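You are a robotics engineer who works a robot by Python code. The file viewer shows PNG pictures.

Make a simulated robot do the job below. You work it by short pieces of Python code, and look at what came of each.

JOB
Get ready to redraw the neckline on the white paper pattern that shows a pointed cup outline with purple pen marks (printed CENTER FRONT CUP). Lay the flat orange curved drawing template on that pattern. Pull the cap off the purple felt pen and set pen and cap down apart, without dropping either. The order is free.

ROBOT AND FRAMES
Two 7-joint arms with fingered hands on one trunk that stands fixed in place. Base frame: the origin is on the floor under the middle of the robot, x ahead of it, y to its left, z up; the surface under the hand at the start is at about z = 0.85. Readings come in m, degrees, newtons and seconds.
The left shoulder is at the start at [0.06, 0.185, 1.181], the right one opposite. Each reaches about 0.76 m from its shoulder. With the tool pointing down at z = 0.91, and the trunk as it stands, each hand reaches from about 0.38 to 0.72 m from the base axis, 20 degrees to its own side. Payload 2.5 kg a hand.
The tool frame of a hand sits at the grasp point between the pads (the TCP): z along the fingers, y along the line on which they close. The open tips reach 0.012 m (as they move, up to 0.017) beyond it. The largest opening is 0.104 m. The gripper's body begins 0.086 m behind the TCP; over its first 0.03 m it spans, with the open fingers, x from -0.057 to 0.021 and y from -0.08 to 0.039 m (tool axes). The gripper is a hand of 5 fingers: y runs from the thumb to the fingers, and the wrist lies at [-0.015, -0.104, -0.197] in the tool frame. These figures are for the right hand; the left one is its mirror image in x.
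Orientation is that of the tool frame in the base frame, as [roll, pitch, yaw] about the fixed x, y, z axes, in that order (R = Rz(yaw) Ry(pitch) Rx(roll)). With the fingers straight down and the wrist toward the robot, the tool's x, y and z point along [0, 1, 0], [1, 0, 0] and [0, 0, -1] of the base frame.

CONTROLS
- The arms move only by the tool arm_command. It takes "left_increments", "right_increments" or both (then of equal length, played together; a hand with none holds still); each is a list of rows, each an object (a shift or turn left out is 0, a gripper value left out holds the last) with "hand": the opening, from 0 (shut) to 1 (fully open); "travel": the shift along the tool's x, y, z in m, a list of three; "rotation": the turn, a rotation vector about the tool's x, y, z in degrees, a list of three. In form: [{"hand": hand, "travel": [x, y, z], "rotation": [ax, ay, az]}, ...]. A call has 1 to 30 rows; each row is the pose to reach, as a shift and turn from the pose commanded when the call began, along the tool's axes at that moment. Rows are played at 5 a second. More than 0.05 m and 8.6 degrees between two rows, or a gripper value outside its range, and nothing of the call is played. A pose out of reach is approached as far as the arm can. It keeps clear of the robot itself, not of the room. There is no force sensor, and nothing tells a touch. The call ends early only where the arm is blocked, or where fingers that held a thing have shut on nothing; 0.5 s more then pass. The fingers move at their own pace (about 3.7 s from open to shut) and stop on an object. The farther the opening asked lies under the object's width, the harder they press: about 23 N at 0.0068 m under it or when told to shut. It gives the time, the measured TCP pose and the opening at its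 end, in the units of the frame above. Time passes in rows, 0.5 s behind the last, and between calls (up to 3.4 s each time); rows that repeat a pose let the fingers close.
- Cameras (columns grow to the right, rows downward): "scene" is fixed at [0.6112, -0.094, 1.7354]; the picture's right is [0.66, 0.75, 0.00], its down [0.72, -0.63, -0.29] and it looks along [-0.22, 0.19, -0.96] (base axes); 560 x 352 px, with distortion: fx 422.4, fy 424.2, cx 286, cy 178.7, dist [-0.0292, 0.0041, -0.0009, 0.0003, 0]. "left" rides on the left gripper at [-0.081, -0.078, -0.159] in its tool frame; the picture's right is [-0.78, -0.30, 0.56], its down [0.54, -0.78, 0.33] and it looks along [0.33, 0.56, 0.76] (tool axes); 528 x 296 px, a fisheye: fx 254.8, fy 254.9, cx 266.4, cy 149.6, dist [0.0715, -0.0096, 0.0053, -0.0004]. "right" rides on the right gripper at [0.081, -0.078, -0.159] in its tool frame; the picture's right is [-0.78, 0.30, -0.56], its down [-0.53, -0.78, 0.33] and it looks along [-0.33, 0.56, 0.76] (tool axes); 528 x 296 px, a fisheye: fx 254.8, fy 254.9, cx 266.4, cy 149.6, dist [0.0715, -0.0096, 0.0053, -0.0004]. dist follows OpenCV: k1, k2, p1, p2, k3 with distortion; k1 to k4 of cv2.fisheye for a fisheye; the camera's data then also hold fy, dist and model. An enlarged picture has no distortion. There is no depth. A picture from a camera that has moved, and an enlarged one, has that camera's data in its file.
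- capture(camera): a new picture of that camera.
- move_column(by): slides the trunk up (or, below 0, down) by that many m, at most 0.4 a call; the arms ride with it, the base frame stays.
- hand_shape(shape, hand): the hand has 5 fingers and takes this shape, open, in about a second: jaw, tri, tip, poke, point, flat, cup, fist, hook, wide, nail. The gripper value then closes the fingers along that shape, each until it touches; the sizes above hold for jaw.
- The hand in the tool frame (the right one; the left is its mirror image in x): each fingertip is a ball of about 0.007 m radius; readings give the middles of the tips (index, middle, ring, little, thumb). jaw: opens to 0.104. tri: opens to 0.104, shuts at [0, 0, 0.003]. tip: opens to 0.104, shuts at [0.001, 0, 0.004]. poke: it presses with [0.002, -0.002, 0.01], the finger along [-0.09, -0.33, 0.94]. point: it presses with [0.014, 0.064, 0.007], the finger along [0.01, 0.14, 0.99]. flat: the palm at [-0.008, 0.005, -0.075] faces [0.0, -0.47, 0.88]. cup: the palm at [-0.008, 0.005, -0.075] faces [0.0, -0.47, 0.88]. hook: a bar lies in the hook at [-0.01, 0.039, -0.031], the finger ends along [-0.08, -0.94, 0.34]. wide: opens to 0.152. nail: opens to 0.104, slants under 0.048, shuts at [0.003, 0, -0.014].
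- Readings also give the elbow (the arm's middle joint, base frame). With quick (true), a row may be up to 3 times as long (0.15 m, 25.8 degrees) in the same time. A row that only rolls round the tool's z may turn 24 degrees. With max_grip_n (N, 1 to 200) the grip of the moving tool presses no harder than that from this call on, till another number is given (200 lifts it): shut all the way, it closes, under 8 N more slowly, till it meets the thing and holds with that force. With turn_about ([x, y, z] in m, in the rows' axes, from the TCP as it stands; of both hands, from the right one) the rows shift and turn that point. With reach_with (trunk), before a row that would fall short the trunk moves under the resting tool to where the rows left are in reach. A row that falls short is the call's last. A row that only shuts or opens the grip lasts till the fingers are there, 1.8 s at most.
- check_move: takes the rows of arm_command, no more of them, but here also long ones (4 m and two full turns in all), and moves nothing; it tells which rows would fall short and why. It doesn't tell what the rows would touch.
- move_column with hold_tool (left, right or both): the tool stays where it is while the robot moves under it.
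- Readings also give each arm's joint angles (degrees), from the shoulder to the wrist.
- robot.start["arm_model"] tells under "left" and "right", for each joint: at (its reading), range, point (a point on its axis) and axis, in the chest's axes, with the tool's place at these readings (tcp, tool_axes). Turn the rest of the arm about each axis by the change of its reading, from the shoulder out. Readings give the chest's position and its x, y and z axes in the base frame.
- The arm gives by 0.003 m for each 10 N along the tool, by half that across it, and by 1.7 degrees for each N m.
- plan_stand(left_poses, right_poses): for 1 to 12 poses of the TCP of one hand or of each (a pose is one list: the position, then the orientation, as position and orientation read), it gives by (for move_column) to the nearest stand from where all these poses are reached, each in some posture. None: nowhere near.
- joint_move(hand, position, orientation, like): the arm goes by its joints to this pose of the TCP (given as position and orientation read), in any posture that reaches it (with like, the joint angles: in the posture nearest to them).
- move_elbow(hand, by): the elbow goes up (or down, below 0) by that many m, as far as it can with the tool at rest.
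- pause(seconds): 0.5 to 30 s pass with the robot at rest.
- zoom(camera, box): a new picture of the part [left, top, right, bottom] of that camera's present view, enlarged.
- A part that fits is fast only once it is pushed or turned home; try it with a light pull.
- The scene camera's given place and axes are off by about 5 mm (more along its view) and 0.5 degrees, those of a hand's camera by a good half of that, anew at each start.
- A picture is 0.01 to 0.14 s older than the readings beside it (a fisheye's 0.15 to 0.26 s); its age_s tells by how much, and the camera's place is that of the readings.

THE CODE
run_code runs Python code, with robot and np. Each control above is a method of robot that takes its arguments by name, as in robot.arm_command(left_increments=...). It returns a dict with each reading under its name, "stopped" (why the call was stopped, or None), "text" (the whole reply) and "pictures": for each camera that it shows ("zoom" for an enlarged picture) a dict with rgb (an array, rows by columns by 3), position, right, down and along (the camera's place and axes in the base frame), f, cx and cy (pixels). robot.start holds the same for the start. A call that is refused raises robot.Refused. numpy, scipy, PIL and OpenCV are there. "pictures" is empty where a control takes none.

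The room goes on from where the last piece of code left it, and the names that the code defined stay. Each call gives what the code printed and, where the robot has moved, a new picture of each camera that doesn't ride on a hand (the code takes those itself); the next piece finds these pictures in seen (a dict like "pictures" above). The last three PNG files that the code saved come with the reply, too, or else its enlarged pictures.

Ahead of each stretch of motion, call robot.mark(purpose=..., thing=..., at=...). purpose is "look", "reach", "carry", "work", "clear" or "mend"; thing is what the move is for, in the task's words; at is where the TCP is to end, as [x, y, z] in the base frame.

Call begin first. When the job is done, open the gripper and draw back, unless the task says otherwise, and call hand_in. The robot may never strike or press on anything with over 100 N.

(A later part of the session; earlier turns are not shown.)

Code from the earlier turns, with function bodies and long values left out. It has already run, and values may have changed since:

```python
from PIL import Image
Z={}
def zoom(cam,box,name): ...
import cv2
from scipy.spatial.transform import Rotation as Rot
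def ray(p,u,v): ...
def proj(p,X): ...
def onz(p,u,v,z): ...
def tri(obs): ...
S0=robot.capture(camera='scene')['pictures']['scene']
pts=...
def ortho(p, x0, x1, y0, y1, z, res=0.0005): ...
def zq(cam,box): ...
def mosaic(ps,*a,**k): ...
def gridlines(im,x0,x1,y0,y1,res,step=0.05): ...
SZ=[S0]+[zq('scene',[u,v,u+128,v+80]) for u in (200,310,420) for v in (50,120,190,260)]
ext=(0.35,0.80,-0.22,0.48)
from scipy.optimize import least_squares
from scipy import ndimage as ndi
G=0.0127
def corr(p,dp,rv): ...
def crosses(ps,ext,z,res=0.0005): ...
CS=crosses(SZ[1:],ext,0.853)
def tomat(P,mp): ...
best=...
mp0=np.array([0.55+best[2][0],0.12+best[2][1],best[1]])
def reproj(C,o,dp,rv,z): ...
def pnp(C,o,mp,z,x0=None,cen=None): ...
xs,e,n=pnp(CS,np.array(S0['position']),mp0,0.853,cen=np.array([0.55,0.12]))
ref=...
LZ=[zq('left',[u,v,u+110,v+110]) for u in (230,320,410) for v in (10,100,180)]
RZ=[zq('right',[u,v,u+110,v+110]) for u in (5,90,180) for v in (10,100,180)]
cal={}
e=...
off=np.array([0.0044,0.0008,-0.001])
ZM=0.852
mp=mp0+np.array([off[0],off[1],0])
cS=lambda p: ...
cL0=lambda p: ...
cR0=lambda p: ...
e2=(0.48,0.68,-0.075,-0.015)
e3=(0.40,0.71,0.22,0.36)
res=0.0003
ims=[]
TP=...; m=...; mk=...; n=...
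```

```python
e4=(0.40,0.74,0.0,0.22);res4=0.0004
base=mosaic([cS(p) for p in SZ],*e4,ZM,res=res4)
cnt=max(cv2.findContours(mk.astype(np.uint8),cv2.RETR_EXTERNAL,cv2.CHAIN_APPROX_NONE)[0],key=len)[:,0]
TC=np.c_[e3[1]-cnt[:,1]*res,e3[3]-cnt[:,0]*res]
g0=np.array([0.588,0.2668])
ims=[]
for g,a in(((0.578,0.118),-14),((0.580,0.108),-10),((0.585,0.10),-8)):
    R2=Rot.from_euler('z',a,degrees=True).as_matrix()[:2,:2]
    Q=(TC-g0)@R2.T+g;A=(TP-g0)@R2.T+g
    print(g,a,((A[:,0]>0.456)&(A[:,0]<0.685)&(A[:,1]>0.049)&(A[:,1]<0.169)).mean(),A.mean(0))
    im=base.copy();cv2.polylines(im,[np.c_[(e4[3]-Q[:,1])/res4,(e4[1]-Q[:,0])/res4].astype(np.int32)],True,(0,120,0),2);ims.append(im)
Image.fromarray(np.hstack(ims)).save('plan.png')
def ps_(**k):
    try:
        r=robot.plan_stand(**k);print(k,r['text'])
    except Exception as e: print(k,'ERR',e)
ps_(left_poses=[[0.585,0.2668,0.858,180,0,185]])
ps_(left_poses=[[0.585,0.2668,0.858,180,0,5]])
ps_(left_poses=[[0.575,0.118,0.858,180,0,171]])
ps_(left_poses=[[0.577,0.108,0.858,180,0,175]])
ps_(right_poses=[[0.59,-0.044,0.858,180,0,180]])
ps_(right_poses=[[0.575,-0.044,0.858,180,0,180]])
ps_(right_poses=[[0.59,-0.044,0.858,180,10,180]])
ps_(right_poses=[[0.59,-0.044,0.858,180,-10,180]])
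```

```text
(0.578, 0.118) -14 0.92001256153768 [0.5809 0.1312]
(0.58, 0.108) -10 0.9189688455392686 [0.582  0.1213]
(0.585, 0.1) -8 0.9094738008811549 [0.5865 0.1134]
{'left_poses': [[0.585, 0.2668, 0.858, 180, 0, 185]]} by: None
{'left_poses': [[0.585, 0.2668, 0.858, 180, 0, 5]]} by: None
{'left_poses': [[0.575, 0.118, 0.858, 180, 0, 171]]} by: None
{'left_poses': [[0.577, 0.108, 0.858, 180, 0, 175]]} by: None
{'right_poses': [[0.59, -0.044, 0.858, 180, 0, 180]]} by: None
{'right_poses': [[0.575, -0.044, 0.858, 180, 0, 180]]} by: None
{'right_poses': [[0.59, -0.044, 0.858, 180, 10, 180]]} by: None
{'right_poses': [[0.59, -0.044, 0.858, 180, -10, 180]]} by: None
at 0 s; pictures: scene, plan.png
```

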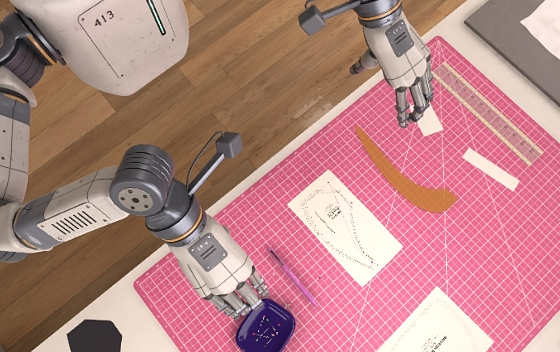

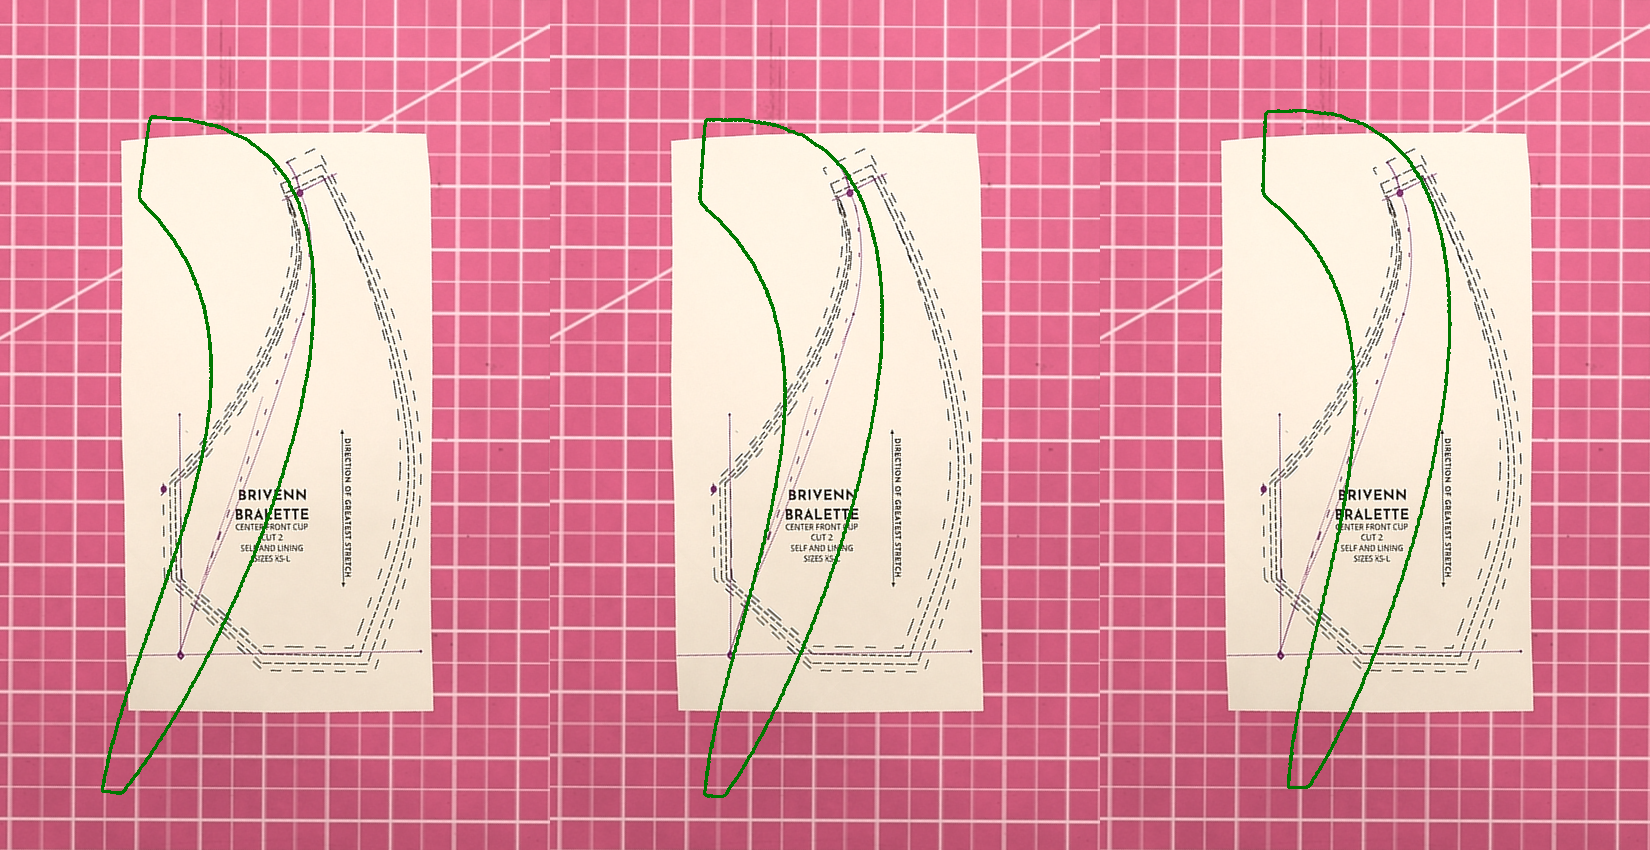

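```python
AM=robot.start['arm_model']
def fk(side,q,full=False):
    m=AM[side];R=np.eye(3);t=np.zeros(3);P=[]
    for i in range(7):
        a=np.array(m['axis'][i]);a/=np.linalg.norm(a);p=np.array(m['point'][i])
        P.append(R@p+t)
        Ri=Rot.from_rotvec(a*np.radians(q[i]-m['at'][i])).as_matrix()
        t=t+R@(p-Ri@p);R=R@Ri
    T=R@np.array(m['tcp'])+t;A=R@np.array(m['tool_axes']).T
    return (T,A,P) if full else (T,A)
def RY(yaw,tilt=0,roll=0):
    # tilt about tool y (pinch line), roll about tool x
    return (Rot.from_euler('xyz',[180,0,yaw],degrees=True)*Rot.from_euler('x',roll,degrees=True)*Rot.from_euler('y',tilt,degrees=True)).as_matrix()
def eul(R): return Rot.from_matrix(R).as_euler('xyz',degrees=True)
def wrist(side,p,R): return np.array(p)+R@np.array([0.015 if side=='left' else -0.015,-0.104,-0.197])
def hd(side,p,R): 
    w=wrist(side,p,R);return round(float(np.linalg.norm(w[:2]-[0.06,0.185 if side=='left' else -0.185])),4),round(float(w[2]),3)
def pst(side,p,R):
    return robot.plan_stand(**{side+'_poses':[[float(v) for v in list(p)+list(eul(R))]]})['text']
for x in (0.585,0.575,0.565,0.55,0.53):
    p=[x,0.2668,0.858];R=RY(182);print('L',x,hd('left',p,R),pst('left',p,R))
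for t in (-3,-5,-8,-10,-15,-20):
    p=[0.585,0.2668,0.858];R=RY(183,t);print('L tilt',t,R[:,2],hd('left',p,R),pst('left',p,R))
for t in (10,15,20,25,30):
    p=[0.59,0.2668,0.858];R=RY(5,t);print('L0 tilt',t,R[:,2],hd('left',p,R),pst('left',p,R))
for t in (-10,-15,-20,-25):
    p=[0.585,-0.044,0.858];R=RY(180,t);print('R tilt',t,R[:,2],hd('right',p,R),pst('right',p,R))
```

```text
L 0.585 (0.5141, 1.055) by: None
L 0.575 (0.5041, 1.055) by: -0.1
L 0.565 (0.4942, 1.055) by: -0.1
L 0.55 (0.4792, 1.055) by: -0.1
L 0.53 (0.4592, 1.055) by: -0.1
L tilt -3 [ 0.0523  0.0027 -0.9986] (0.5057, 1.054) by: None
L tilt -5 [ 0.087   0.0046 -0.9962] (0.4989, 1.053) by: -0.1
L tilt -8 [ 0.139   0.0073 -0.9903] (0.4888, 1.051) by: -0.1
L tilt -10 [ 0.1734  0.0091 -0.9848] (0.4822, 1.049) by: -0.1
L tilt -15 [ 0.2585  0.0135 -0.9659] (0.4658, 1.044) by: -0.1
L tilt -20 [ 0.3416  0.0179 -0.9397] (0.4499, 1.038) by: -0.1
L0 tilt 10 [ 0.173   0.0151 -0.9848] (0.5342, 1.055) by: None
L0 tilt 15 [ 0.2578  0.0226 -0.9659] (0.5177, 1.052) by: None
L0 tilt 20 [ 0.3407  0.0298 -0.9397] (0.5016, 1.048) by: -0.1
L0 tilt 25 [ 0.421   0.0368 -0.9063] (0.4858, 1.043) by: -0.1
L0 tilt 30 [ 0.4981  0.0436 -0.866 ] (0.4707, 1.036) by: -0.1
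R tilt -10 [ 0.1736  0.     -0.9848] (0.5069, 1.055) by: None
R tilt -15 [ 0.2588  0.     -0.9659] (0.4899, 1.052) by: -0.1
R tilt -20 [ 0.342   0.     -0.9397] (0.4732, 1.048) by: -0.1
R tilt -25 [ 0.4226  0.     -0.9063] (0.4568, 1.043) by: -0.1
at 0 s; pictures: scene
```

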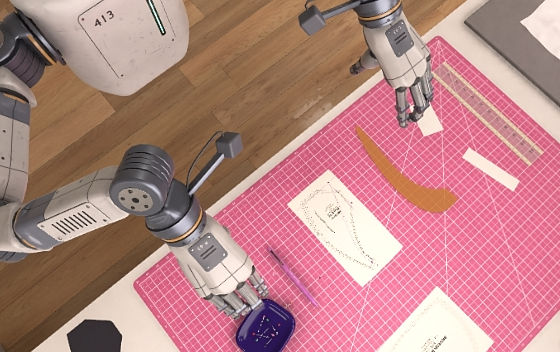

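```python
def Rof(o): return Rot.from_euler('xyz',o,degrees=True).as_matrix()
CMD={s:[np.array(robot.start[s+'_position']),Rof(robot.start[s+'_orientation'])] for s in('left','right')}
def rows_for(side,poses,cmd=None):
    p0,R0=cmd or CMD[side];rows=[]
    for e in poses:
        p,R=e[0],e[1]
        row={'travel':[float(v) for v in R0.T@(np.array(p)-p0)],'rotation':[float(v) for v in Rot.from_matrix(R0.T@R).as_rotvec(degrees=True)]}
        if len(e)>2 and e[2] is not None: row['hand']=float(e[2])
        rows.append(row)
    return rows
def chk(side,poses):
    try: return robot.check_move(**{side+'_increments':rows_for(side,poses)})['text']
    except robot.Refused as e: return 'REFUSED '+str(e)
for x,yaw in((0.575,182),(0.585,182),(0.585,185),(0.592,185),(0.60,185)):
    p=[x,0.2668,0.984];R=RY(yaw)
    print(x,yaw,hd('left',p,R),chk('left',[([0.53,0.26,1.04],RY(135)),(p,R)]))
```

```text
0.575 182 (0.5041, 1.181) every row is in reach
left fingertips at the last pose, as now bent (base frame): [[0.579, 0.324, 0.981], [0.562, 0.325, 0.98], [0.544, 0.325, 0.984], [0.53, 0.322, 1.003], [0.577, 0.207, 0.982]]
0.585 182 (0.5141, 1.181) every row is in reach
left fingertips at the last pose, as now bent (base frame): [[0.589, 0.324, 0.981], [0.572, 0.325, 0.98], [0.554, 0.325, 0.984], [0.54, 0.322, 1.003], [0.587, 0.207, 0.982]]
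0.585 185 (0.5196, 1.181) every row is in reach
left fingertips at the last pose, as now bent (base frame): [[0.585, 0.324, 0.981], [0.568, 0.324, 0.98], [0.551, 0.323, 0.984], [0.537, 0.319, 1.003], [0.59, 0.207, 0.982]]
0.592 185 (0.5266, 1.181) every row is in reach
left fingertips at the last pose, as now bent (base frame): [[0.592, 0.324, 0.981], [0.575, 0.324, 0.98], [0.558, 0.323, 0.984], [0.544, 0.319, 1.003], [0.597, 0.207, 0.982]]
0.6 185 (0.5346, 1.181) every row is in reach
left fingertips at the last pose, as now bent (base frame): [[0.6, 0.324, 0.981], [0.583, 0.324, 0.98], [0.566, 0.323, 0.984], [0.552, 0.319, 1.003], [0.605, 0.207, 0.982]]
at 0 s; pictures: scene
```

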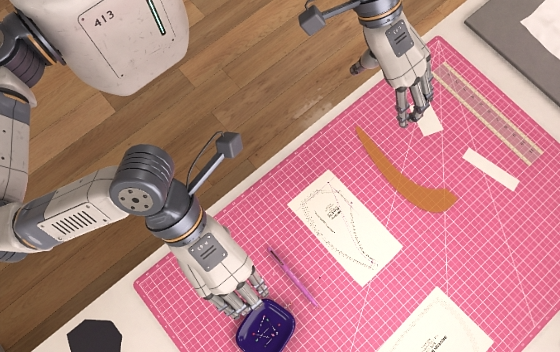

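```python
from scipy.spatial.transform import Slerp
from scipy.interpolate import PchipInterpolator
LAST=dict(robot.start)
def show(r,sides=('left','right')):
    global LAST;LAST.update(r)
    print('t',r.get('time_s'),'stopped',r['stopped'],'chest',r.get('chest position'))
    for s in sides:
        if s+'_position' not in r: continue
        print(s,r[s+'_position'],r[s+'_orientation'],'w',r[s+'_grip_width'],'err',(np.array(r[s+'_position'])-CMD[s][0]).round(4),'q',r[s+'_joint angles'],'elbow',r[s+'_elbow'])
        print('   tips',r[s+'_fingertips'])
def sync(r,sides=('left','right')):
    for s in sides: CMD[s]=[np.array(r[s+'_position']),Rof(r[s+'_orientation'])]
def path(side,wps,n=None,hand=None,vmax=0.035,wmax=8.0,ease=True):
    P=np.array([CMD[side][0]]+[w[0] for w in wps],float);Rs=Rot.from_matrix([CMD[side][1]]+[w[1] for w in wps])
    d=np.maximum(np.linalg.norm(np.diff(P,axis=0),axis=1)/vmax,np.degrees((Rs[:-1].inv()*Rs[1:]).magnitude())/wmax)+1e-6
    s=np.r_[0,np.cumsum(d)];f=PchipInterpolator(s,P);sl=Slerp(s,Rs)
    def mk(n):
        v=np.ones(n)
        if ease and n>=5: v[0]=0.5;v[-1]=0.35;v[-2]=0.75
        u=np.minimum(np.cumsum(v)/v.sum()*s[-1],s[-1])
        return [(f(a),sl(a).as_matrix(),hand) for a in u]
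    if n: return mk(n)
    n=max(1,int(np.ceil(s[-1])))
    while True:
        o=mk(n);a=[tuple(CMD[side])]+o
        if all(np.linalg.norm(a[i+1][0]-a[i][0])<=min(0.049,vmax*1.2) and np.degrees(Rot.from_matrix(a[i][1].T@a[i+1][1]).magnitude())<=min(8.5,wmax*1.06) for i in range(n)): return o
        n+=1
def go(left=None,right=None,**k):
    a={}
    if left: a['left_increments']=rows_for('left',left)
    if right: a['right_increments']=rows_for('right',right)
    r=robot.arm_command(**a,**k)
    for s,p in(('left',left),('right',right)):
        if p: CMD[s]=[np.array(p[-1][0],float),np.array(p[-1][1])]
    show(r,[s for s,p in(('left',left),('right',right)) if p])
    if r['stopped']: print(r['text']);sync(r)
    return r
def mark(p,t,at): robot.mark(purpose=p,thing=t,at=[float(v) for v in at])
mark('reach','orange curved drawing template',[0.585,0.2665,0.86])
r=robot.move_column(by=-0.11);sync(r);show(r)
r=robot.hand_shape(shape='nail',hand='left');show(r,['left'])
pl=path('left',[([0.585,0.2665,0.885],RY(184))],hand=0.0465/0.104)
print(len(pl));t=chk('left',pl);print(t)
if t.startswith('every row'):
    r=go(left=pl);print(r['text'])
    L1=robot.capture(camera='left')['pictures']['left'];Image.fromarray(L1['rgb']).resize((1056,592),Image.LANCZOS).save('l1.png')
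```

```text
t 1.9 stopped None chest [-0.0002, 0.0006, 1.07]
left [0.4672, 0.2317, 1.0212] [180.0, -0.1, 90.0] w 0.1038 err [0. 0. 0.] q [68.6, 43.7, -24.4, 108.4, 55.8, -114.6, 33.4] elbow [0.2571, 0.3654, 1.0119]
   tips [[-0.006, 0.0573, 0.0032], [0.011, 0.0592, 0.0039], [0.0284, 0.0601, 0.0], [0.043, 0.0567, -0.0186], [-0.0009, -0.0586, 0.0022]]
right [0.5199, -0.1113, 0.9968] [180.0, 0.0, 90.1] w 0.1037 err [0. 0. 0.] q [90.7, 35.4, -64.8, 97.4, -118.5, 95.4, -126.0] elbow [0.2885, -0.3288, 1.0787]
   tips [[0.0064, 0.058, 0.0023], [-0.0111, 0.0594, 0.0034], [-0.0279, 0.0586, 0.0004], [-0.0432, 0.0573, -0.0191], [0.0008, -0.0589, 0.0011]]
t 2.8 stopped None chest [-0.0002, 0.0006, 1.07]
left [0.4672, 0.2319, 1.0207] [180.0, -0.1, 90.0] w 0.0975 err [ 0.      0.0002 -0.0005] q [68.5, 43.7, -24.4, 108.4, 55.8, -114.6, 33.5] elbow [0.252, 0.3662, 1.0155]
   tips [[-0.0007, 0.0577, 0.0018], [0.0082, -0.0033, -0.0456], [0.0254, -0.0072, -0.053], [0.0375, -0.009, -0.0554], [-0.0009, -0.0586, 0.0022]]
13
every row is in reach
left fingertips at the last pose, as now bent (base frame): [[0.581, 0.324, 0.882], [0.576, 0.263, 0.93], [0.561, 0.258, 0.938], [0.549, 0.256, 0.943], [0.589, 0.207, 0.882]]
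t 6.0 stopped None chest [-0.0002, 0.0006, 1.0703]
left [0.5841, 0.2663, 0.8843] [-179.9, -0.2, -176.1] w 0.045 err [-0.0009 -0.0002 -0.0007] q [87.5, 14.0, -76.9, 34.7, 43.1, -108.3, 106.3] elbow [0.3256, 0.2316, 1.0626]
   tips [[-0.0006, 0.0301, -0.0139], [0.009, -0.0043, -0.0472], [0.025, -0.0072, -0.055], [0.0374, -0.0078, -0.062], [-0.0006, -0.0316, -0.0138]]
time_s: 6.0
left_position: [0.5841, 0.2663, 0.8843]
left_orientation: [-179.9, -0.2, -176.1]
left_grip_width: 0.045
left_shape: nail
left_fingertips: [[-0.0006, 0.0301, -0.0139], [0.009, -0.0043, -0.0472], [0.025, -0.0072, -0.055], [0.0374, -0.0078, -0.062], [-0.0006, -0.0316, -0.0138]]
left_joint angles: [87.5, 14.0, -76.9, 34.7, 43.1, -108.3, 106.3]
left_elbow: [0.3256, 0.2316, 1.0626]
right_position: [0.5184, -0.1117, 0.9958]
right_orientation: [180.0, 0.0, 90.1]
right_grip_width: 0.1037
right_shape: jaw
right_fingertips: [[0.0064, 0.058, 0.0023], [-0.0111, 0.0594, 0.0034], [-0.0279, 0.0586, 0.0004], [-0.0432, 0.0573, -0.0191], [0.0008, -0.0589, 0.0011]]
right_joint angles: [90.6, 35.5, -64.9, 97.5, -118.5, 95.3, -126.0]
right_elbow: [0.2885, -0.3288, 1.0787]
left joints allow a turn about the tool's z of: [160.0, 0.0]
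trunk travel left (down, up): [-0.466, 0.474]
chest position: [-0.0002, 0.0006, 1.0703]
chest axes: [[1.0, 0.0, 0.0], [0.0, 1.0, 0.0], [0.0, 0.0, 1.0]]
at 6 s; pictures: scene, l1.png
```

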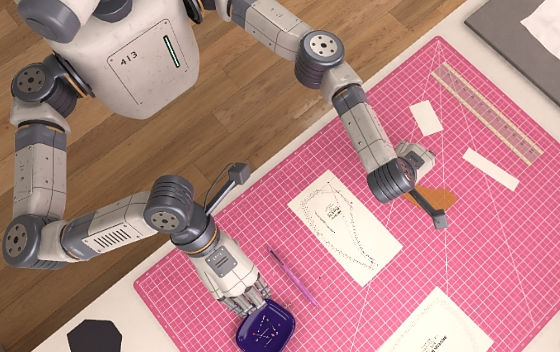

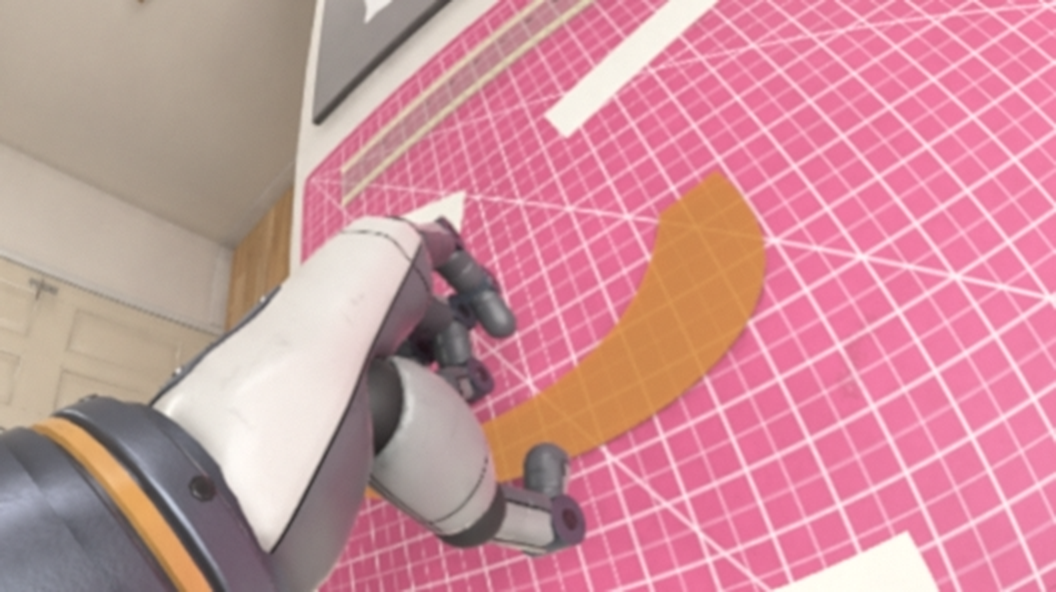

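```python
LZ1=[zq('left',[u,v,u+110,v+110]) for u in (250,330,410) for v in (10,100,180)]
Rt0=Rof(robot.start['left_orientation']);Rt1=Rof(LAST['left_orientation'])
HE={'left':[Rt0.T@(cal['left'][:3]+off),Rt0.T@cal['left'][3:]],'right':[Rof(robot.start['right_orientation']).T@(cal['right'][:3]+off),Rof(robot.start['right_orientation']).T@cal['right'][3:]]}
def cH(side,p):
    R=Rof(LAST[side+'_orientation']);return corr(p,R@HE[side][0],R@HE[side][1])
ex1=(0.5,0.8,0.15,0.45)
C=crosses(LZ1,ex1,ZM)
x1,e,n=pnp(C,np.array(LZ1[0]['position']),mp,ZM,x0=np.r_[Rt1@HE['left'][0],Rt1@HE['left'][1]],cen=np.array([0.62,0.25]))
print(x1[:3],np.degrees(x1[3:]),e,n,'pred',Rt1@HE['left'][0],np.degrees(Rt1@HE['left'][1]))
# x = R h - d  (d: true mat shift)
A=np.block([[Rt0[:2,:2],-np.eye(2)],[Rt1[:2,:2],-np.eye(2)]]);b=np.r_[(cal['left'][:3]+off)[:2],x1[:2]]
print('h,d',np.linalg.solve(A,b))
z=zoom('left',[200,130,330,260],'Lt');zc=corr(z,x1[:3],x1[3:])
im=cv2.resize(z['rgb'],None,fx=2,fy=2,interpolation=cv2.INTER_CUBIC)
def tips(side): return np.array(LAST[side+'_position'])+np.array(LAST[side+'_fingertips'])@Rof(LAST[side+'_orientation']).T
def ball(p,c,r=0.007):
    d=c-p['position'];d/=np.linalg.norm(d);a=np.cross(d,[0.3,0.2,1]);a/=np.linalg.norm(a);b=np.cross(d,a)
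    return proj(p,[c+r*(np.cos(t)*a+np.sin(t)*b) for t in np.linspace(0,6.283,40)])
for t in tips('left')[[0,4]]:
    cv2.polylines(im,[(ball(zc,t)*2).astype(np.int32)],True,(0,255,0),1)
    u=proj(zc,[t[0],t[1],ZM])[0]*2;cv2.circle(im,tuple(int(a) for a in u),4,(0,0,255),-1)
cv2.polylines(im,[(proj(zc,np.c_[TC,np.full(len(TC),ZM+0.001)])*2).astype(np.int32)],True,(0,120,0),1)
Image.fromarray(im).save('Lt.png')
```

```text
[ 0.0023 -0.0026  0.0024] [ 0.1557  0.0918 -1.254 ] 0.02846571473527626 314 pred [ 0.0011 -0.0003  0.0018] [ 0.0211  0.2383 -0.0776]
h,d [-0.0005 -0.002  -0.0016  0.0006]
Lt (528, 528, 3) {'position': array([0.6716, 0.1947, 1.0449]), 'right': array([ 0.7922, -0.244 , -0.5594]), 'down': array([-0.4822, -0.812 , -0.3288]), 'along': array([-0.374 ,  0.5302, -0.7609]), 'f': 965.0, 'cx': 269.6, 'cy': 77.4, 'age_s': 0.197}
at 6 s; pictures: Lt.png
```

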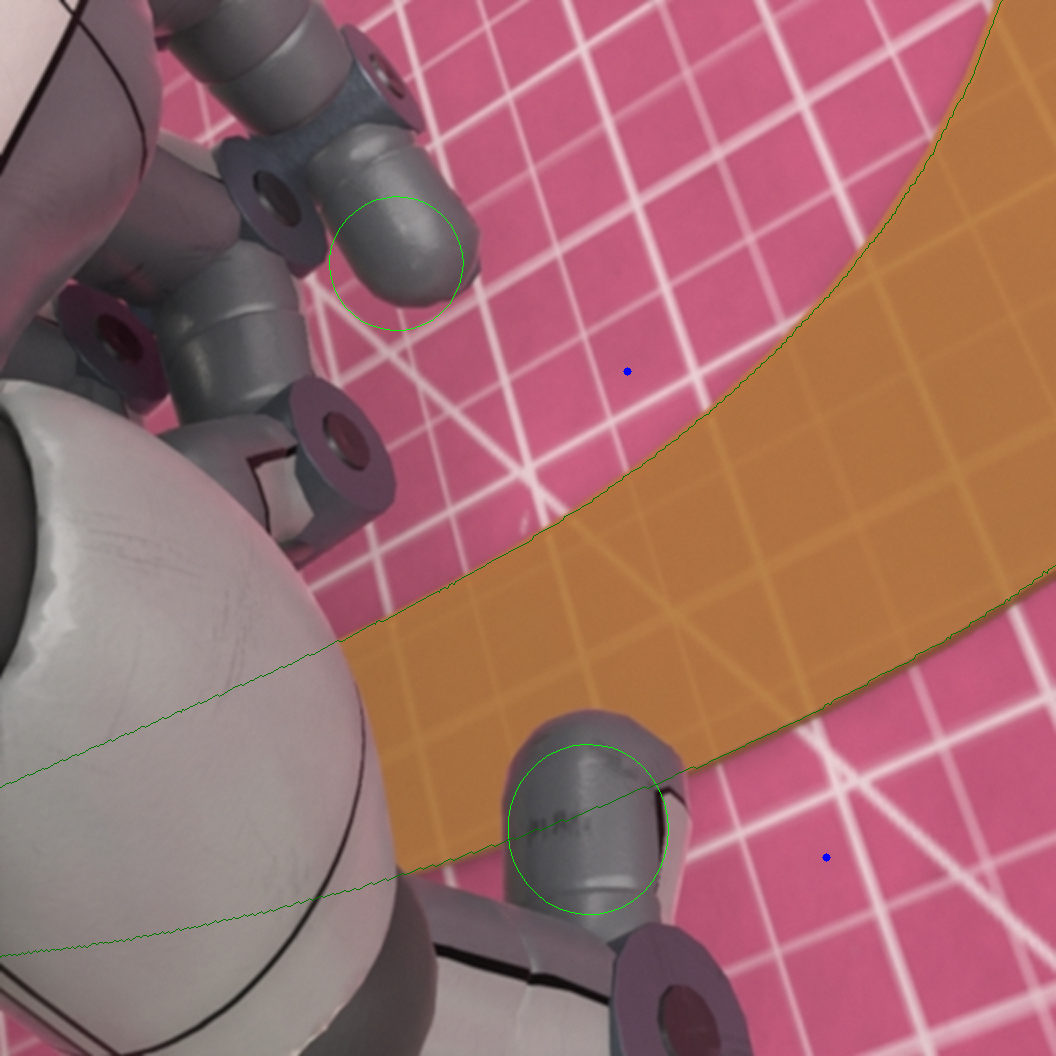

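```python
T=tips('left')[[0,4]]
print(T, proj(cH('left',z),T)*2, proj(z,T)*2)
for dz in(-0.002,0,0.002):
    a=onz(zc,415/2,243/2,T[0,2]+dz);b=onz(zc,594/2,798/2,T[1,2]+dz);print(a,b,(a+b)/2,np.linalg.norm(a-b),np.linalg.norm(T[0]-T[1]))
print(proj(cH('right',robot.capture(camera='right')['pictures']['right']),T))
zz=zoom('scene',[370,130,450,215],'St');print(proj(cS(zz),T))
```

```text
[[0.5827 0.2964 0.8981]
 [0.5869 0.2348 0.8982]] [[419.5323 246.1816]
 [607.8484 819.9779]] [[411.5923 237.7143]
 [600.0342 817.1813]]
[0.5844 0.2988 0.8961] [0.5871 0.2376 0.8962] [0.5857 0.2682 0.8961] 0.061212070178700125 0.06170008103722394
[0.5855 0.2973 0.8981] [0.5883 0.237  0.8982] [0.5869 0.2672 0.8981] 0.06040217526686917 0.06170008103722394
[0.5867 0.2959 0.9001] [0.5894 0.2364 0.9002] [0.5881 0.2662 0.9001] 0.05959228035526915 0.06170008103722394
[[-21.7211 -12.7333]
 [  7.9271   5.5321]]
St (350, 560, 3) {'position': array([ 0.6112, -0.094 ,  1.7354]), 'right': array([0.6565, 0.7544, 0.    ]), 'down': array([ 0.7213, -0.6277, -0.2926]), 'along': array([-0.2207,  0.1921, -0.9562]), 'f': 1738.1, 'cx': -232.0, 'cy': 200.1, 'age_s': 0.026}
[[304.1272 154.3158]
 [224.9163 236.6525]]
at 6 s; pictures: St.png
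```

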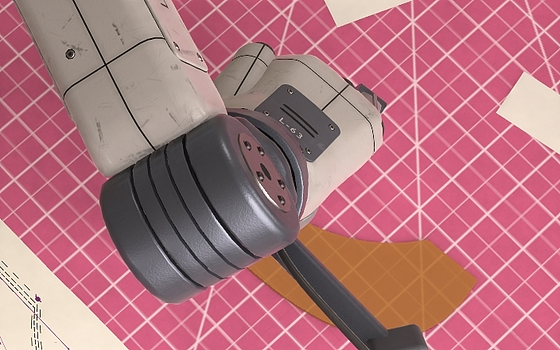

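```python
Rg=RY(184.7)
mark('reach','orange curved drawing template',[0.586,0.266,0.8465])
r=go(left=[([0.5856,0.2662,0.873],RY(184.4)),([0.586,0.266,0.860],Rg),([0.586,0.266,0.852],Rg),([0.586,0.266,0.8485],Rg),([0.586,0.266,0.8465],Rg)])
def locate(side,ex,cen,boxes=None,x0=None):
    us=(250,330,410) if side=='left' else (5,90,170)
    ZZ=[zq(side,[u,v,u+110,v+110]) for u in us for v in (10,100,180)]
    R=Rof(LAST[side+'_orientation'])
    C=crosses(ZZ,ex,ZM)
    x,e,n=pnp(C,np.array(ZZ[0]['position']),mp,ZM,x0=np.r_[R@HE[side][0],R@HE[side][1]] if x0 is None else x0,cen=np.array(cen))
    print('pnp',x[:3],np.degrees(x[3:]),round(e,3),n,'cam',ZZ[0]['position']+x[:3])
    return x
x2=locate('left',ex1,[0.62,0.25],x0=x1)
z=zoom('left',[200,130,330,260],'Lt');Image.fromarray(z['rgb']).resize((1056,1056),Image.LANCZOS).save('Lt.png')
```

```text
t 7.2 stopped None chest [-0.0005, 0.0005, 1.0704]
left [0.586, 0.2654, 0.8455] [-179.8, -0.1, -175.1] w 0.0446 err [ 0.     -0.0006 -0.001 ] q [83.8, 11.7, -76.7, 30.0, 41.8, -103.9, 107.7] elbow [0.3273, 0.2205, 1.048]
   tips [[-0.0006, 0.0301, -0.0139], [0.009, -0.0043, -0.0472], [0.025, -0.0072, -0.055], [0.0374, -0.0078, -0.062], [-0.0006, -0.0316, -0.0138]]
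pnp [0.0039 0.002  0.0019] [ 0.0119  0.2241 -0.2158] 0.023 237 cam [0.6792 0.1957 1.0093]
Lt (528, 528, 3) {'position': array([0.6753, 0.1937, 1.0074]), 'right': array([ 0.7967, -0.2308, -0.5584]), 'down': array([-0.4682, -0.8201, -0.3289]), 'along': array([-0.382 ,  0.5235, -0.7616]), 'f': 965.0, 'cx': 269.6, 'cy': 77.4, 'age_s': 0.189}
at 7 s; pictures: scene, Lt.png
```

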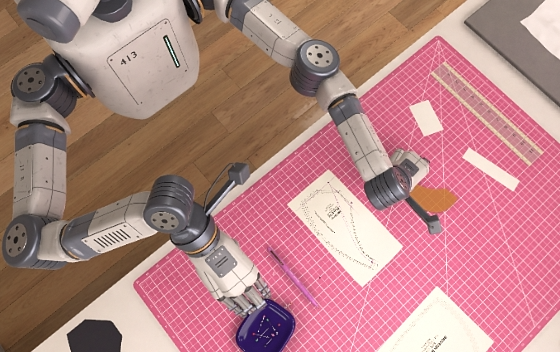

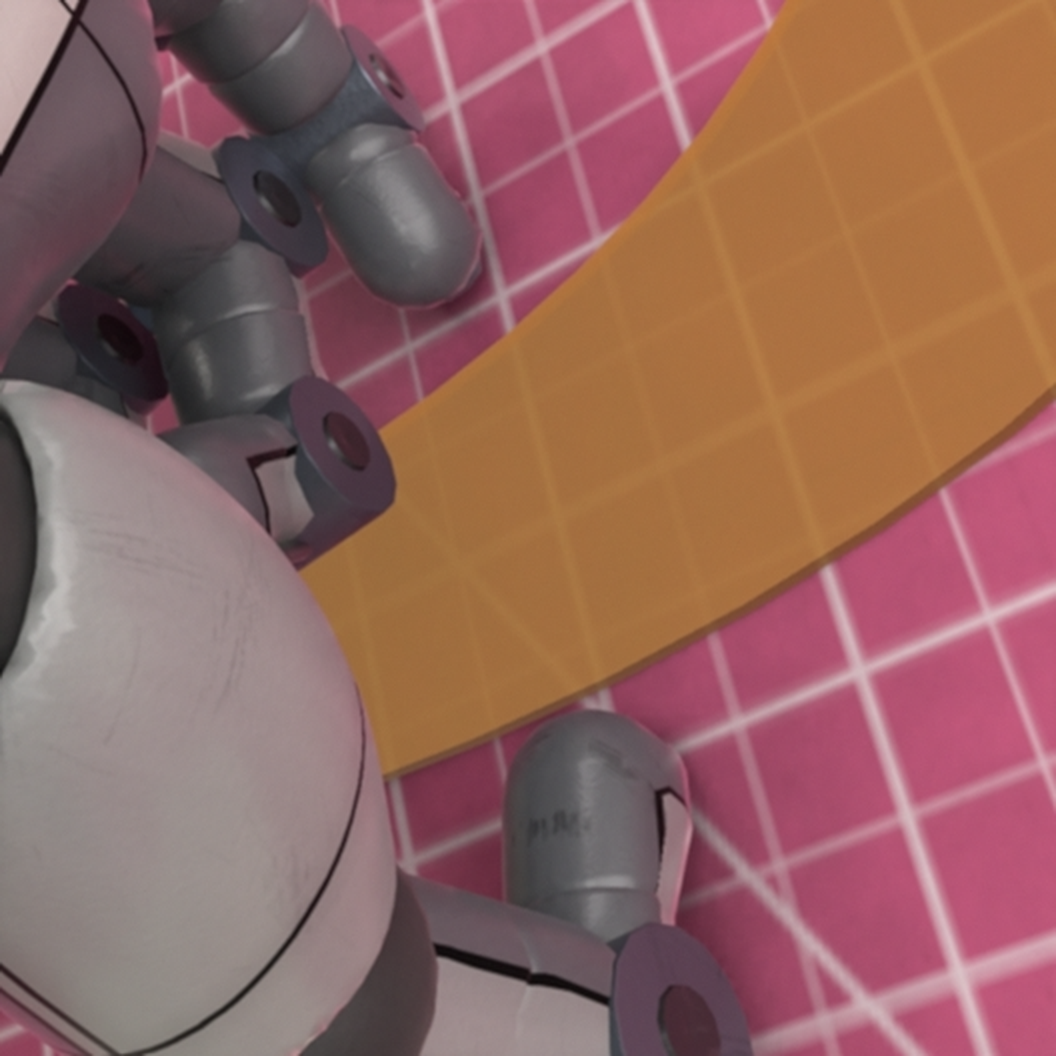

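```python
zprev=z
r=go(left=[([0.5855,0.2655,0.8445],Rg)])
x3=locate('left',ex1,[0.62,0.25],x0=x2)
z=zoom('left',[200,130,330,260],'Lt');Image.fromarray(z['rgb']).resize((1056,1056),Image.LANCZOS).save('Lt.png')
```

```text
t 7.8 stopped None chest [-0.0005, 0.0005, 1.0704]
left [0.5858, 0.2651, 0.8452] [-179.9, 0.2, -175.1] w 0.0462 err [ 0.0003 -0.0004  0.0007] q [83.6, 12.2, -76.6, 31.2, 41.7, -104.2, 108.5] elbow [0.3264, 0.2223, 1.0447]
   tips [[-0.0006, 0.0301, -0.0139], [0.009, -0.0043, -0.0472], [0.025, -0.0072, -0.055], [0.0374, -0.0078, -0.062], [-0.0012, -0.0301, -0.015]]
pnp [0.0044 0.001  0.0012] [ 0.0543  0.3408 -0.3043] 0.022 240 cam [0.6785 0.1953 1.0088]
Lt (528, 528, 3) {'position': array([0.6741, 0.1943, 1.0076]), 'right': array([ 0.8008, -0.2287, -0.5536]), 'down': array([-0.4641, -0.8211, -0.3321]), 'along': array([-0.3786,  0.5229, -0.7637]), 'f': 965.0, 'cx': 269.6, 'cy': 77.4, 'age_s': 0.19}
at 8 s; pictures: scene, Lt.png
```

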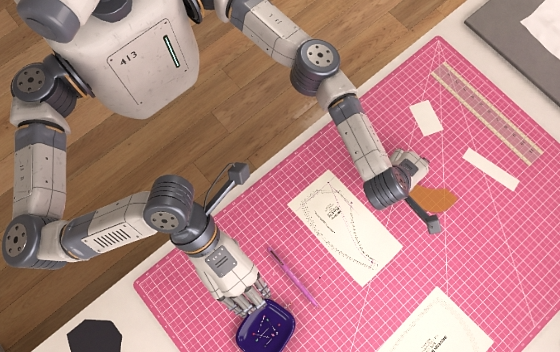

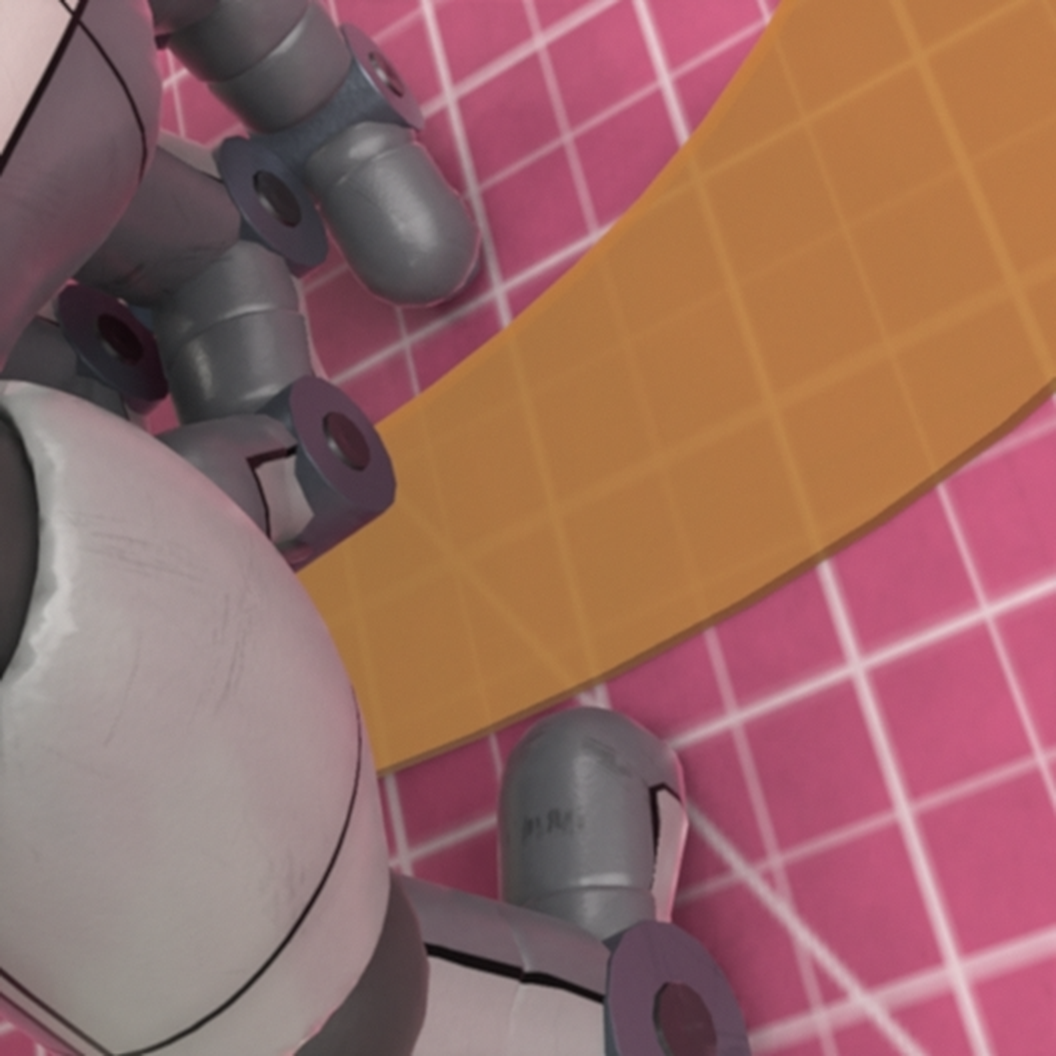

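```python
r=go(left=[(CMD['left'][0],Rg,0.0)],max_grip_n=5)
def lz(name='Lt',box=[200,130,330,260],side='left'):
    z=zq(side,box);Z[name]=z;Image.fromarray(z['rgb']).resize((z['rgb'].shape[1]*2,z['rgb'].shape[0]*2),Image.LANCZOS).save(name+'.png');return z
lz();print(r['text'])
```

```text
t 9.3 stopped None chest [-0.0003, 0.0005, 1.0703]
left [0.5871, 0.2658, 0.8466] [180.0, 0.2, -175.1] w 0.0322 err [0.0016 0.0003 0.0021] q [83.5, 12.3, -76.6, 31.5, 41.6, -104.2, 108.6] elbow [0.326, 0.224, 1.0427]
   tips [[-0.0022, 0.0227, -0.014], [0.0091, -0.0044, -0.0512], [0.0253, -0.0071, -0.0594], [0.0361, -0.0082, -0.0652], [-0.0021, -0.0242, -0.0153]]
time_s: 9.3
left_position: [0.5871, 0.2658, 0.8466]
left_orientation: [180.0, 0.2, -175.1]
left_grip_width: 0.0322
left_shape: nail
left_fingertips: [[-0.0022, 0.0227, -0.014], [0.0091, -0.0044, -0.0512], [0.0253, -0.0071, -0.0594], [0.0361, -0.0082, -0.0652], [-0.0021, -0.0242, -0.0153]]
left_joint angles: [83.5, 12.3, -76.6, 31.5, 41.6, -104.2, 108.6]
left_elbow: [0.326, 0.224, 1.0427]
right_position: [0.5182, -0.1118, 0.9959]
right_orientation: [180.0, 0.0, 90.1]
right_grip_width: 0.1037
right_shape: jaw
right_fingertips: [[0.0064, 0.058, 0.0023], [-0.0111, 0.0594, 0.0034], [-0.0279, 0.0586, 0.0004], [-0.0432, 0.0573, -0.0191], [0.0008, -0.0589, 0.0011]]
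right_joint angles: [90.5, 35.5, -64.8, 97.5, -118.5, 95.3, -126.0]
right_elbow: [0.2885, -0.3288, 1.0787]
left joints allow a turn about the tool's z of: [160.0, 0.0]
trunk travel left (down, up): [-0.466, 0.474]
chest position: [-0.0003, 0.0005, 1.0703]
chest axes: [[1.0, 0.0, 0.0002], [0.0, 1.0, 0.0001], [-0.0002, -0.0001, 1.0]]
at 9 s; pictures: scene, Lt.png
```

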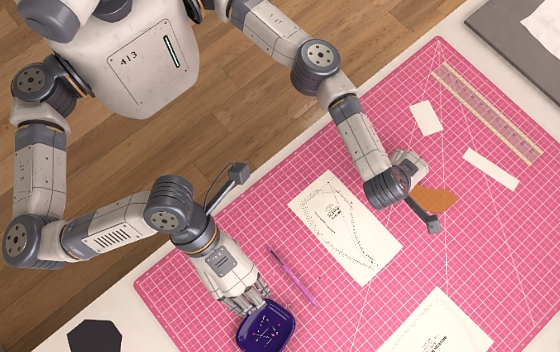

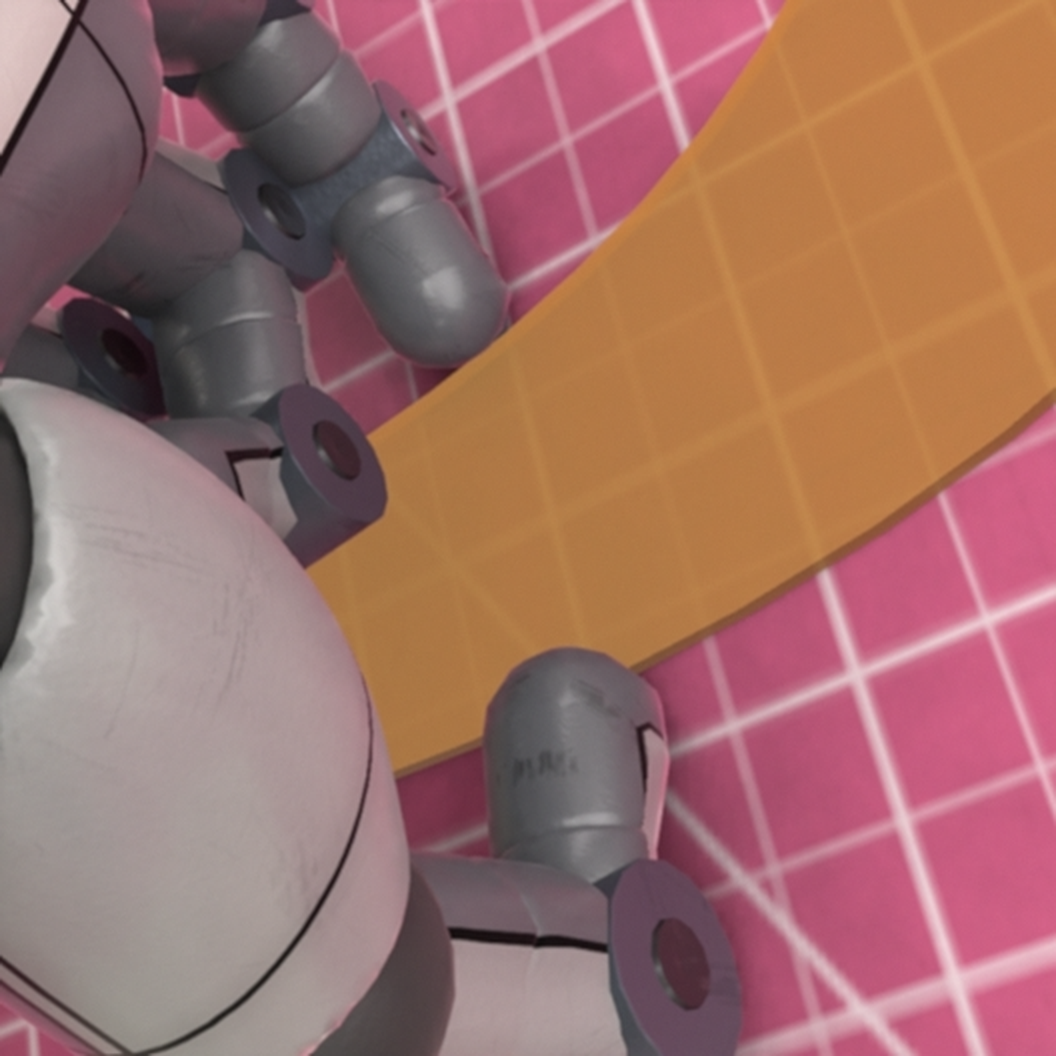

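```python
mark('carry','orange curved drawing template',[0.575,0.108,0.8475])
p=CMD['left'][0]
r=go(left=[(p+[0,0,0.008*i],Rg) for i in (1,2,3)])
lz()
L2=robot.capture(camera='left')['pictures']['left'];Image.fromarray(L2['rgb']).resize((1056,592),Image.LANCZOS).save('l1.png')
R2_=robot.capture(camera='right')['pictures']['right'];Image.fromarray(R2_['rgb']).resize((1056,592),Image.LANCZOS).save('r1.png')
```

```text
t 10.4 stopped None chest [-0.0001, 0.0006, 1.0703]
left [0.5844, 0.265, 0.8671] [-179.9, -0.1, -175.2] w 0.0309 err [-0.0011 -0.0005 -0.0014] q [85.6, 12.8, -75.9, 32.6, 41.6, -106.8, 107.3] elbow [0.3245, 0.2249, 1.0548]
   tips [[-0.0022, 0.0227, -0.014], [0.0089, -0.0027, -0.0551], [0.0248, -0.0053, -0.0618], [0.0377, -0.0067, -0.0666], [-0.0021, -0.0242, -0.0153]]
at 10 s; pictures: scene, Lt.png, l1.png, r1.png
```

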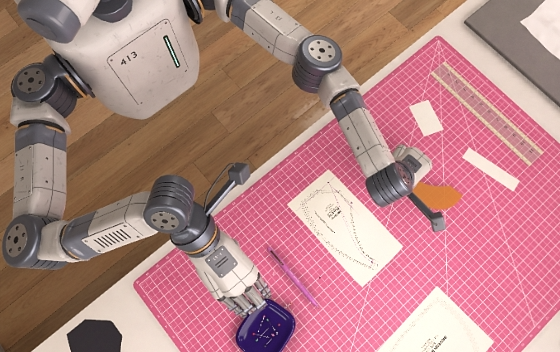

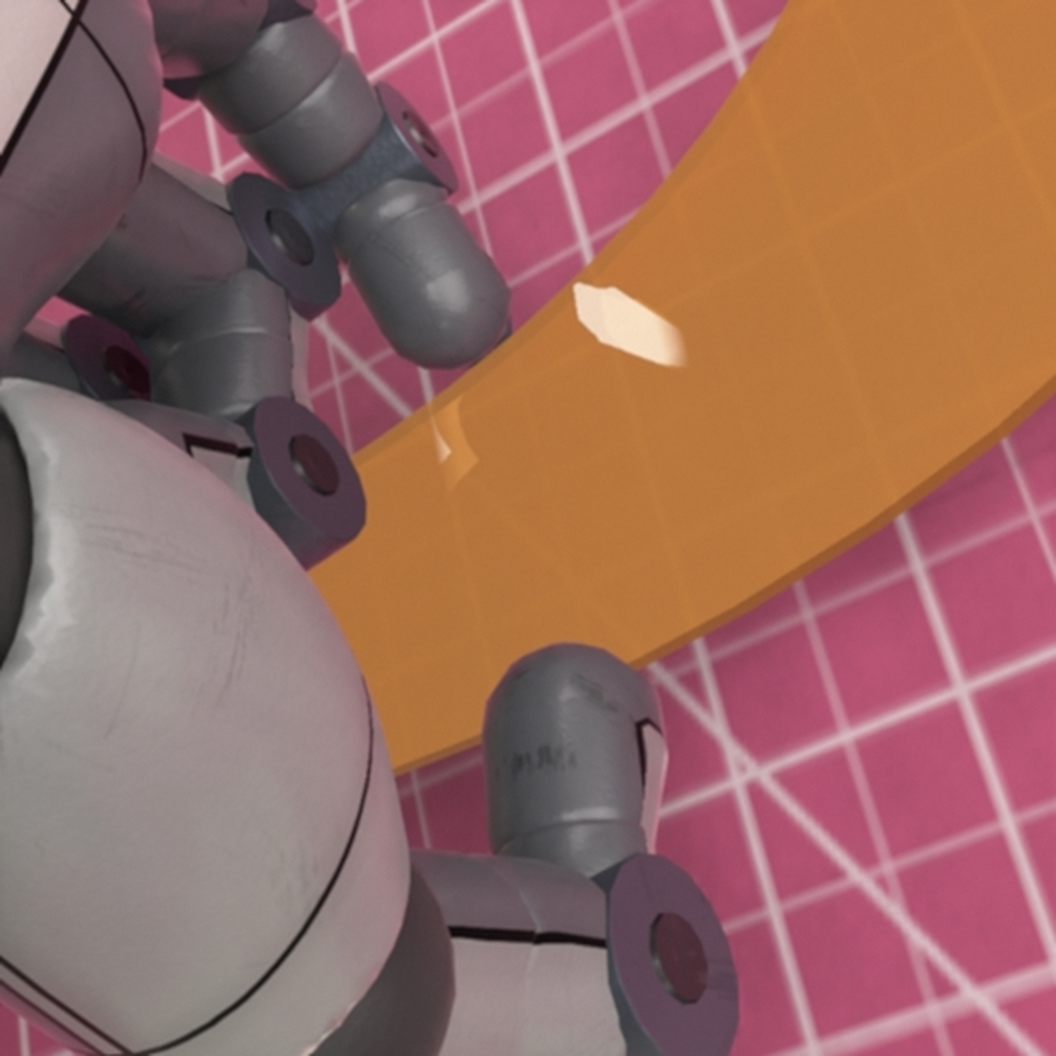

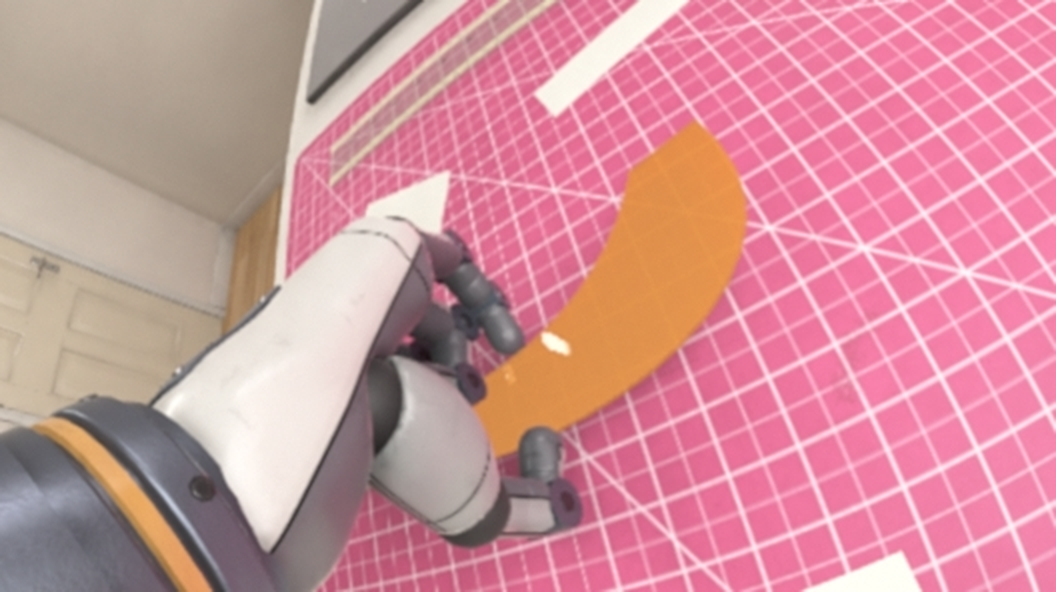

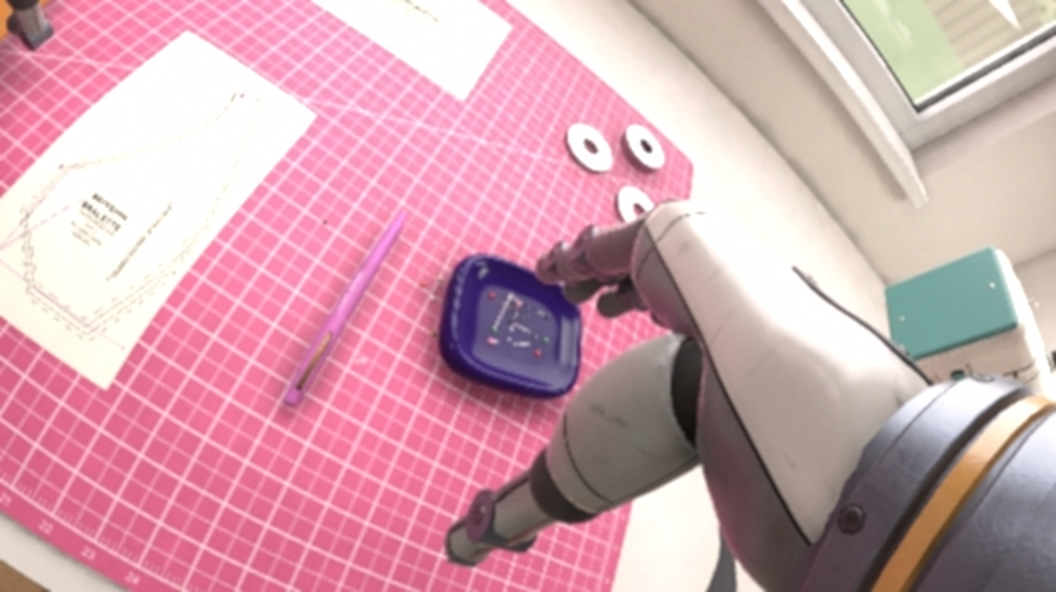

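```python
x4=locate('left',ex1,[0.64,0.22],x0=x2)
a=zoom('left',[295,45,385,135],'Lh');b=zoom('scene',[420,170,470,212],'Sh')
def corners(p):
    f=p['rgb'].astype(float);mk=(f[...,2]<f[...,1]*0.8)&(f[...,0]>f[...,1]*1.2)
    c=max(cv2.findContours(mk.astype(np.uint8),cv2.RETR_EXTERNAL,cv2.CHAIN_APPROX_NONE)[0],key=len)
    return cv2.approxPolyDP(c,4,True)[:,0].tolist()
print(corners(a),corners(b))
zoom('scene',[335,110,395,160],'Stail');
```

```text
pnp [0.0033 0.0004 0.0008] [ 0.0251  0.1046 -0.2142] 0.027 269 cam [0.6774 0.1952 1.0297]
Lh (528, 528, 3) {'position': array([0.6741, 0.1948, 1.0289]), 'right': array([ 0.7979, -0.2303, -0.557 ]), 'down': array([-0.4672, -0.8202, -0.3301]), 'along': array([-0.3808,  0.5237, -0.7621]), 'f': 1299.2, 'cx': -146.3, 'cy': 598.4, 'age_s': 0.194}
Sh (350, 560, 3) {'position': array([ 0.6112, -0.094 ,  1.7354]), 'right': array([0.6565, 0.7544, 0.    ]), 'down': array([ 0.7213, -0.6277, -0.2926]), 'along': array([-0.2207,  0.1921, -0.9562]), 'f': 3517.3, 'cx': -1049.7, 'cy': 71.7, 'age_s': 0.024}
[[295, 112], [107, 263], [69, 398], [3, 527], [388, 526], [411, 476], [429, 399], [427, 314], [398, 231], [356, 168]] [[4, 174], [139, 310], [229, 329], [277, 326], [318, 314], [346, 298], [398, 253], [428, 212], [319, 129], [254, 136], [192, 133], [116, 115], [62, 92], [46, 109], [33, 136], [8, 159]]
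Stail (350, 560, 3) {'position': array([ 0.6112, -0.094 ,  1.7354]), 'right': array([0.6565, 0.7544, 0.    ]), 'down': array([ 0.7213, -0.6277, -0.2926]), 'along': array([-0.2207,  0.1921, -0.9562]), 'f': 2962.2, 'cx': -275.0, 'cy': 480.8, 'age_s': 0.024}
at 10 s; pictures: Lh.png, Sh.png, Stail.png
```

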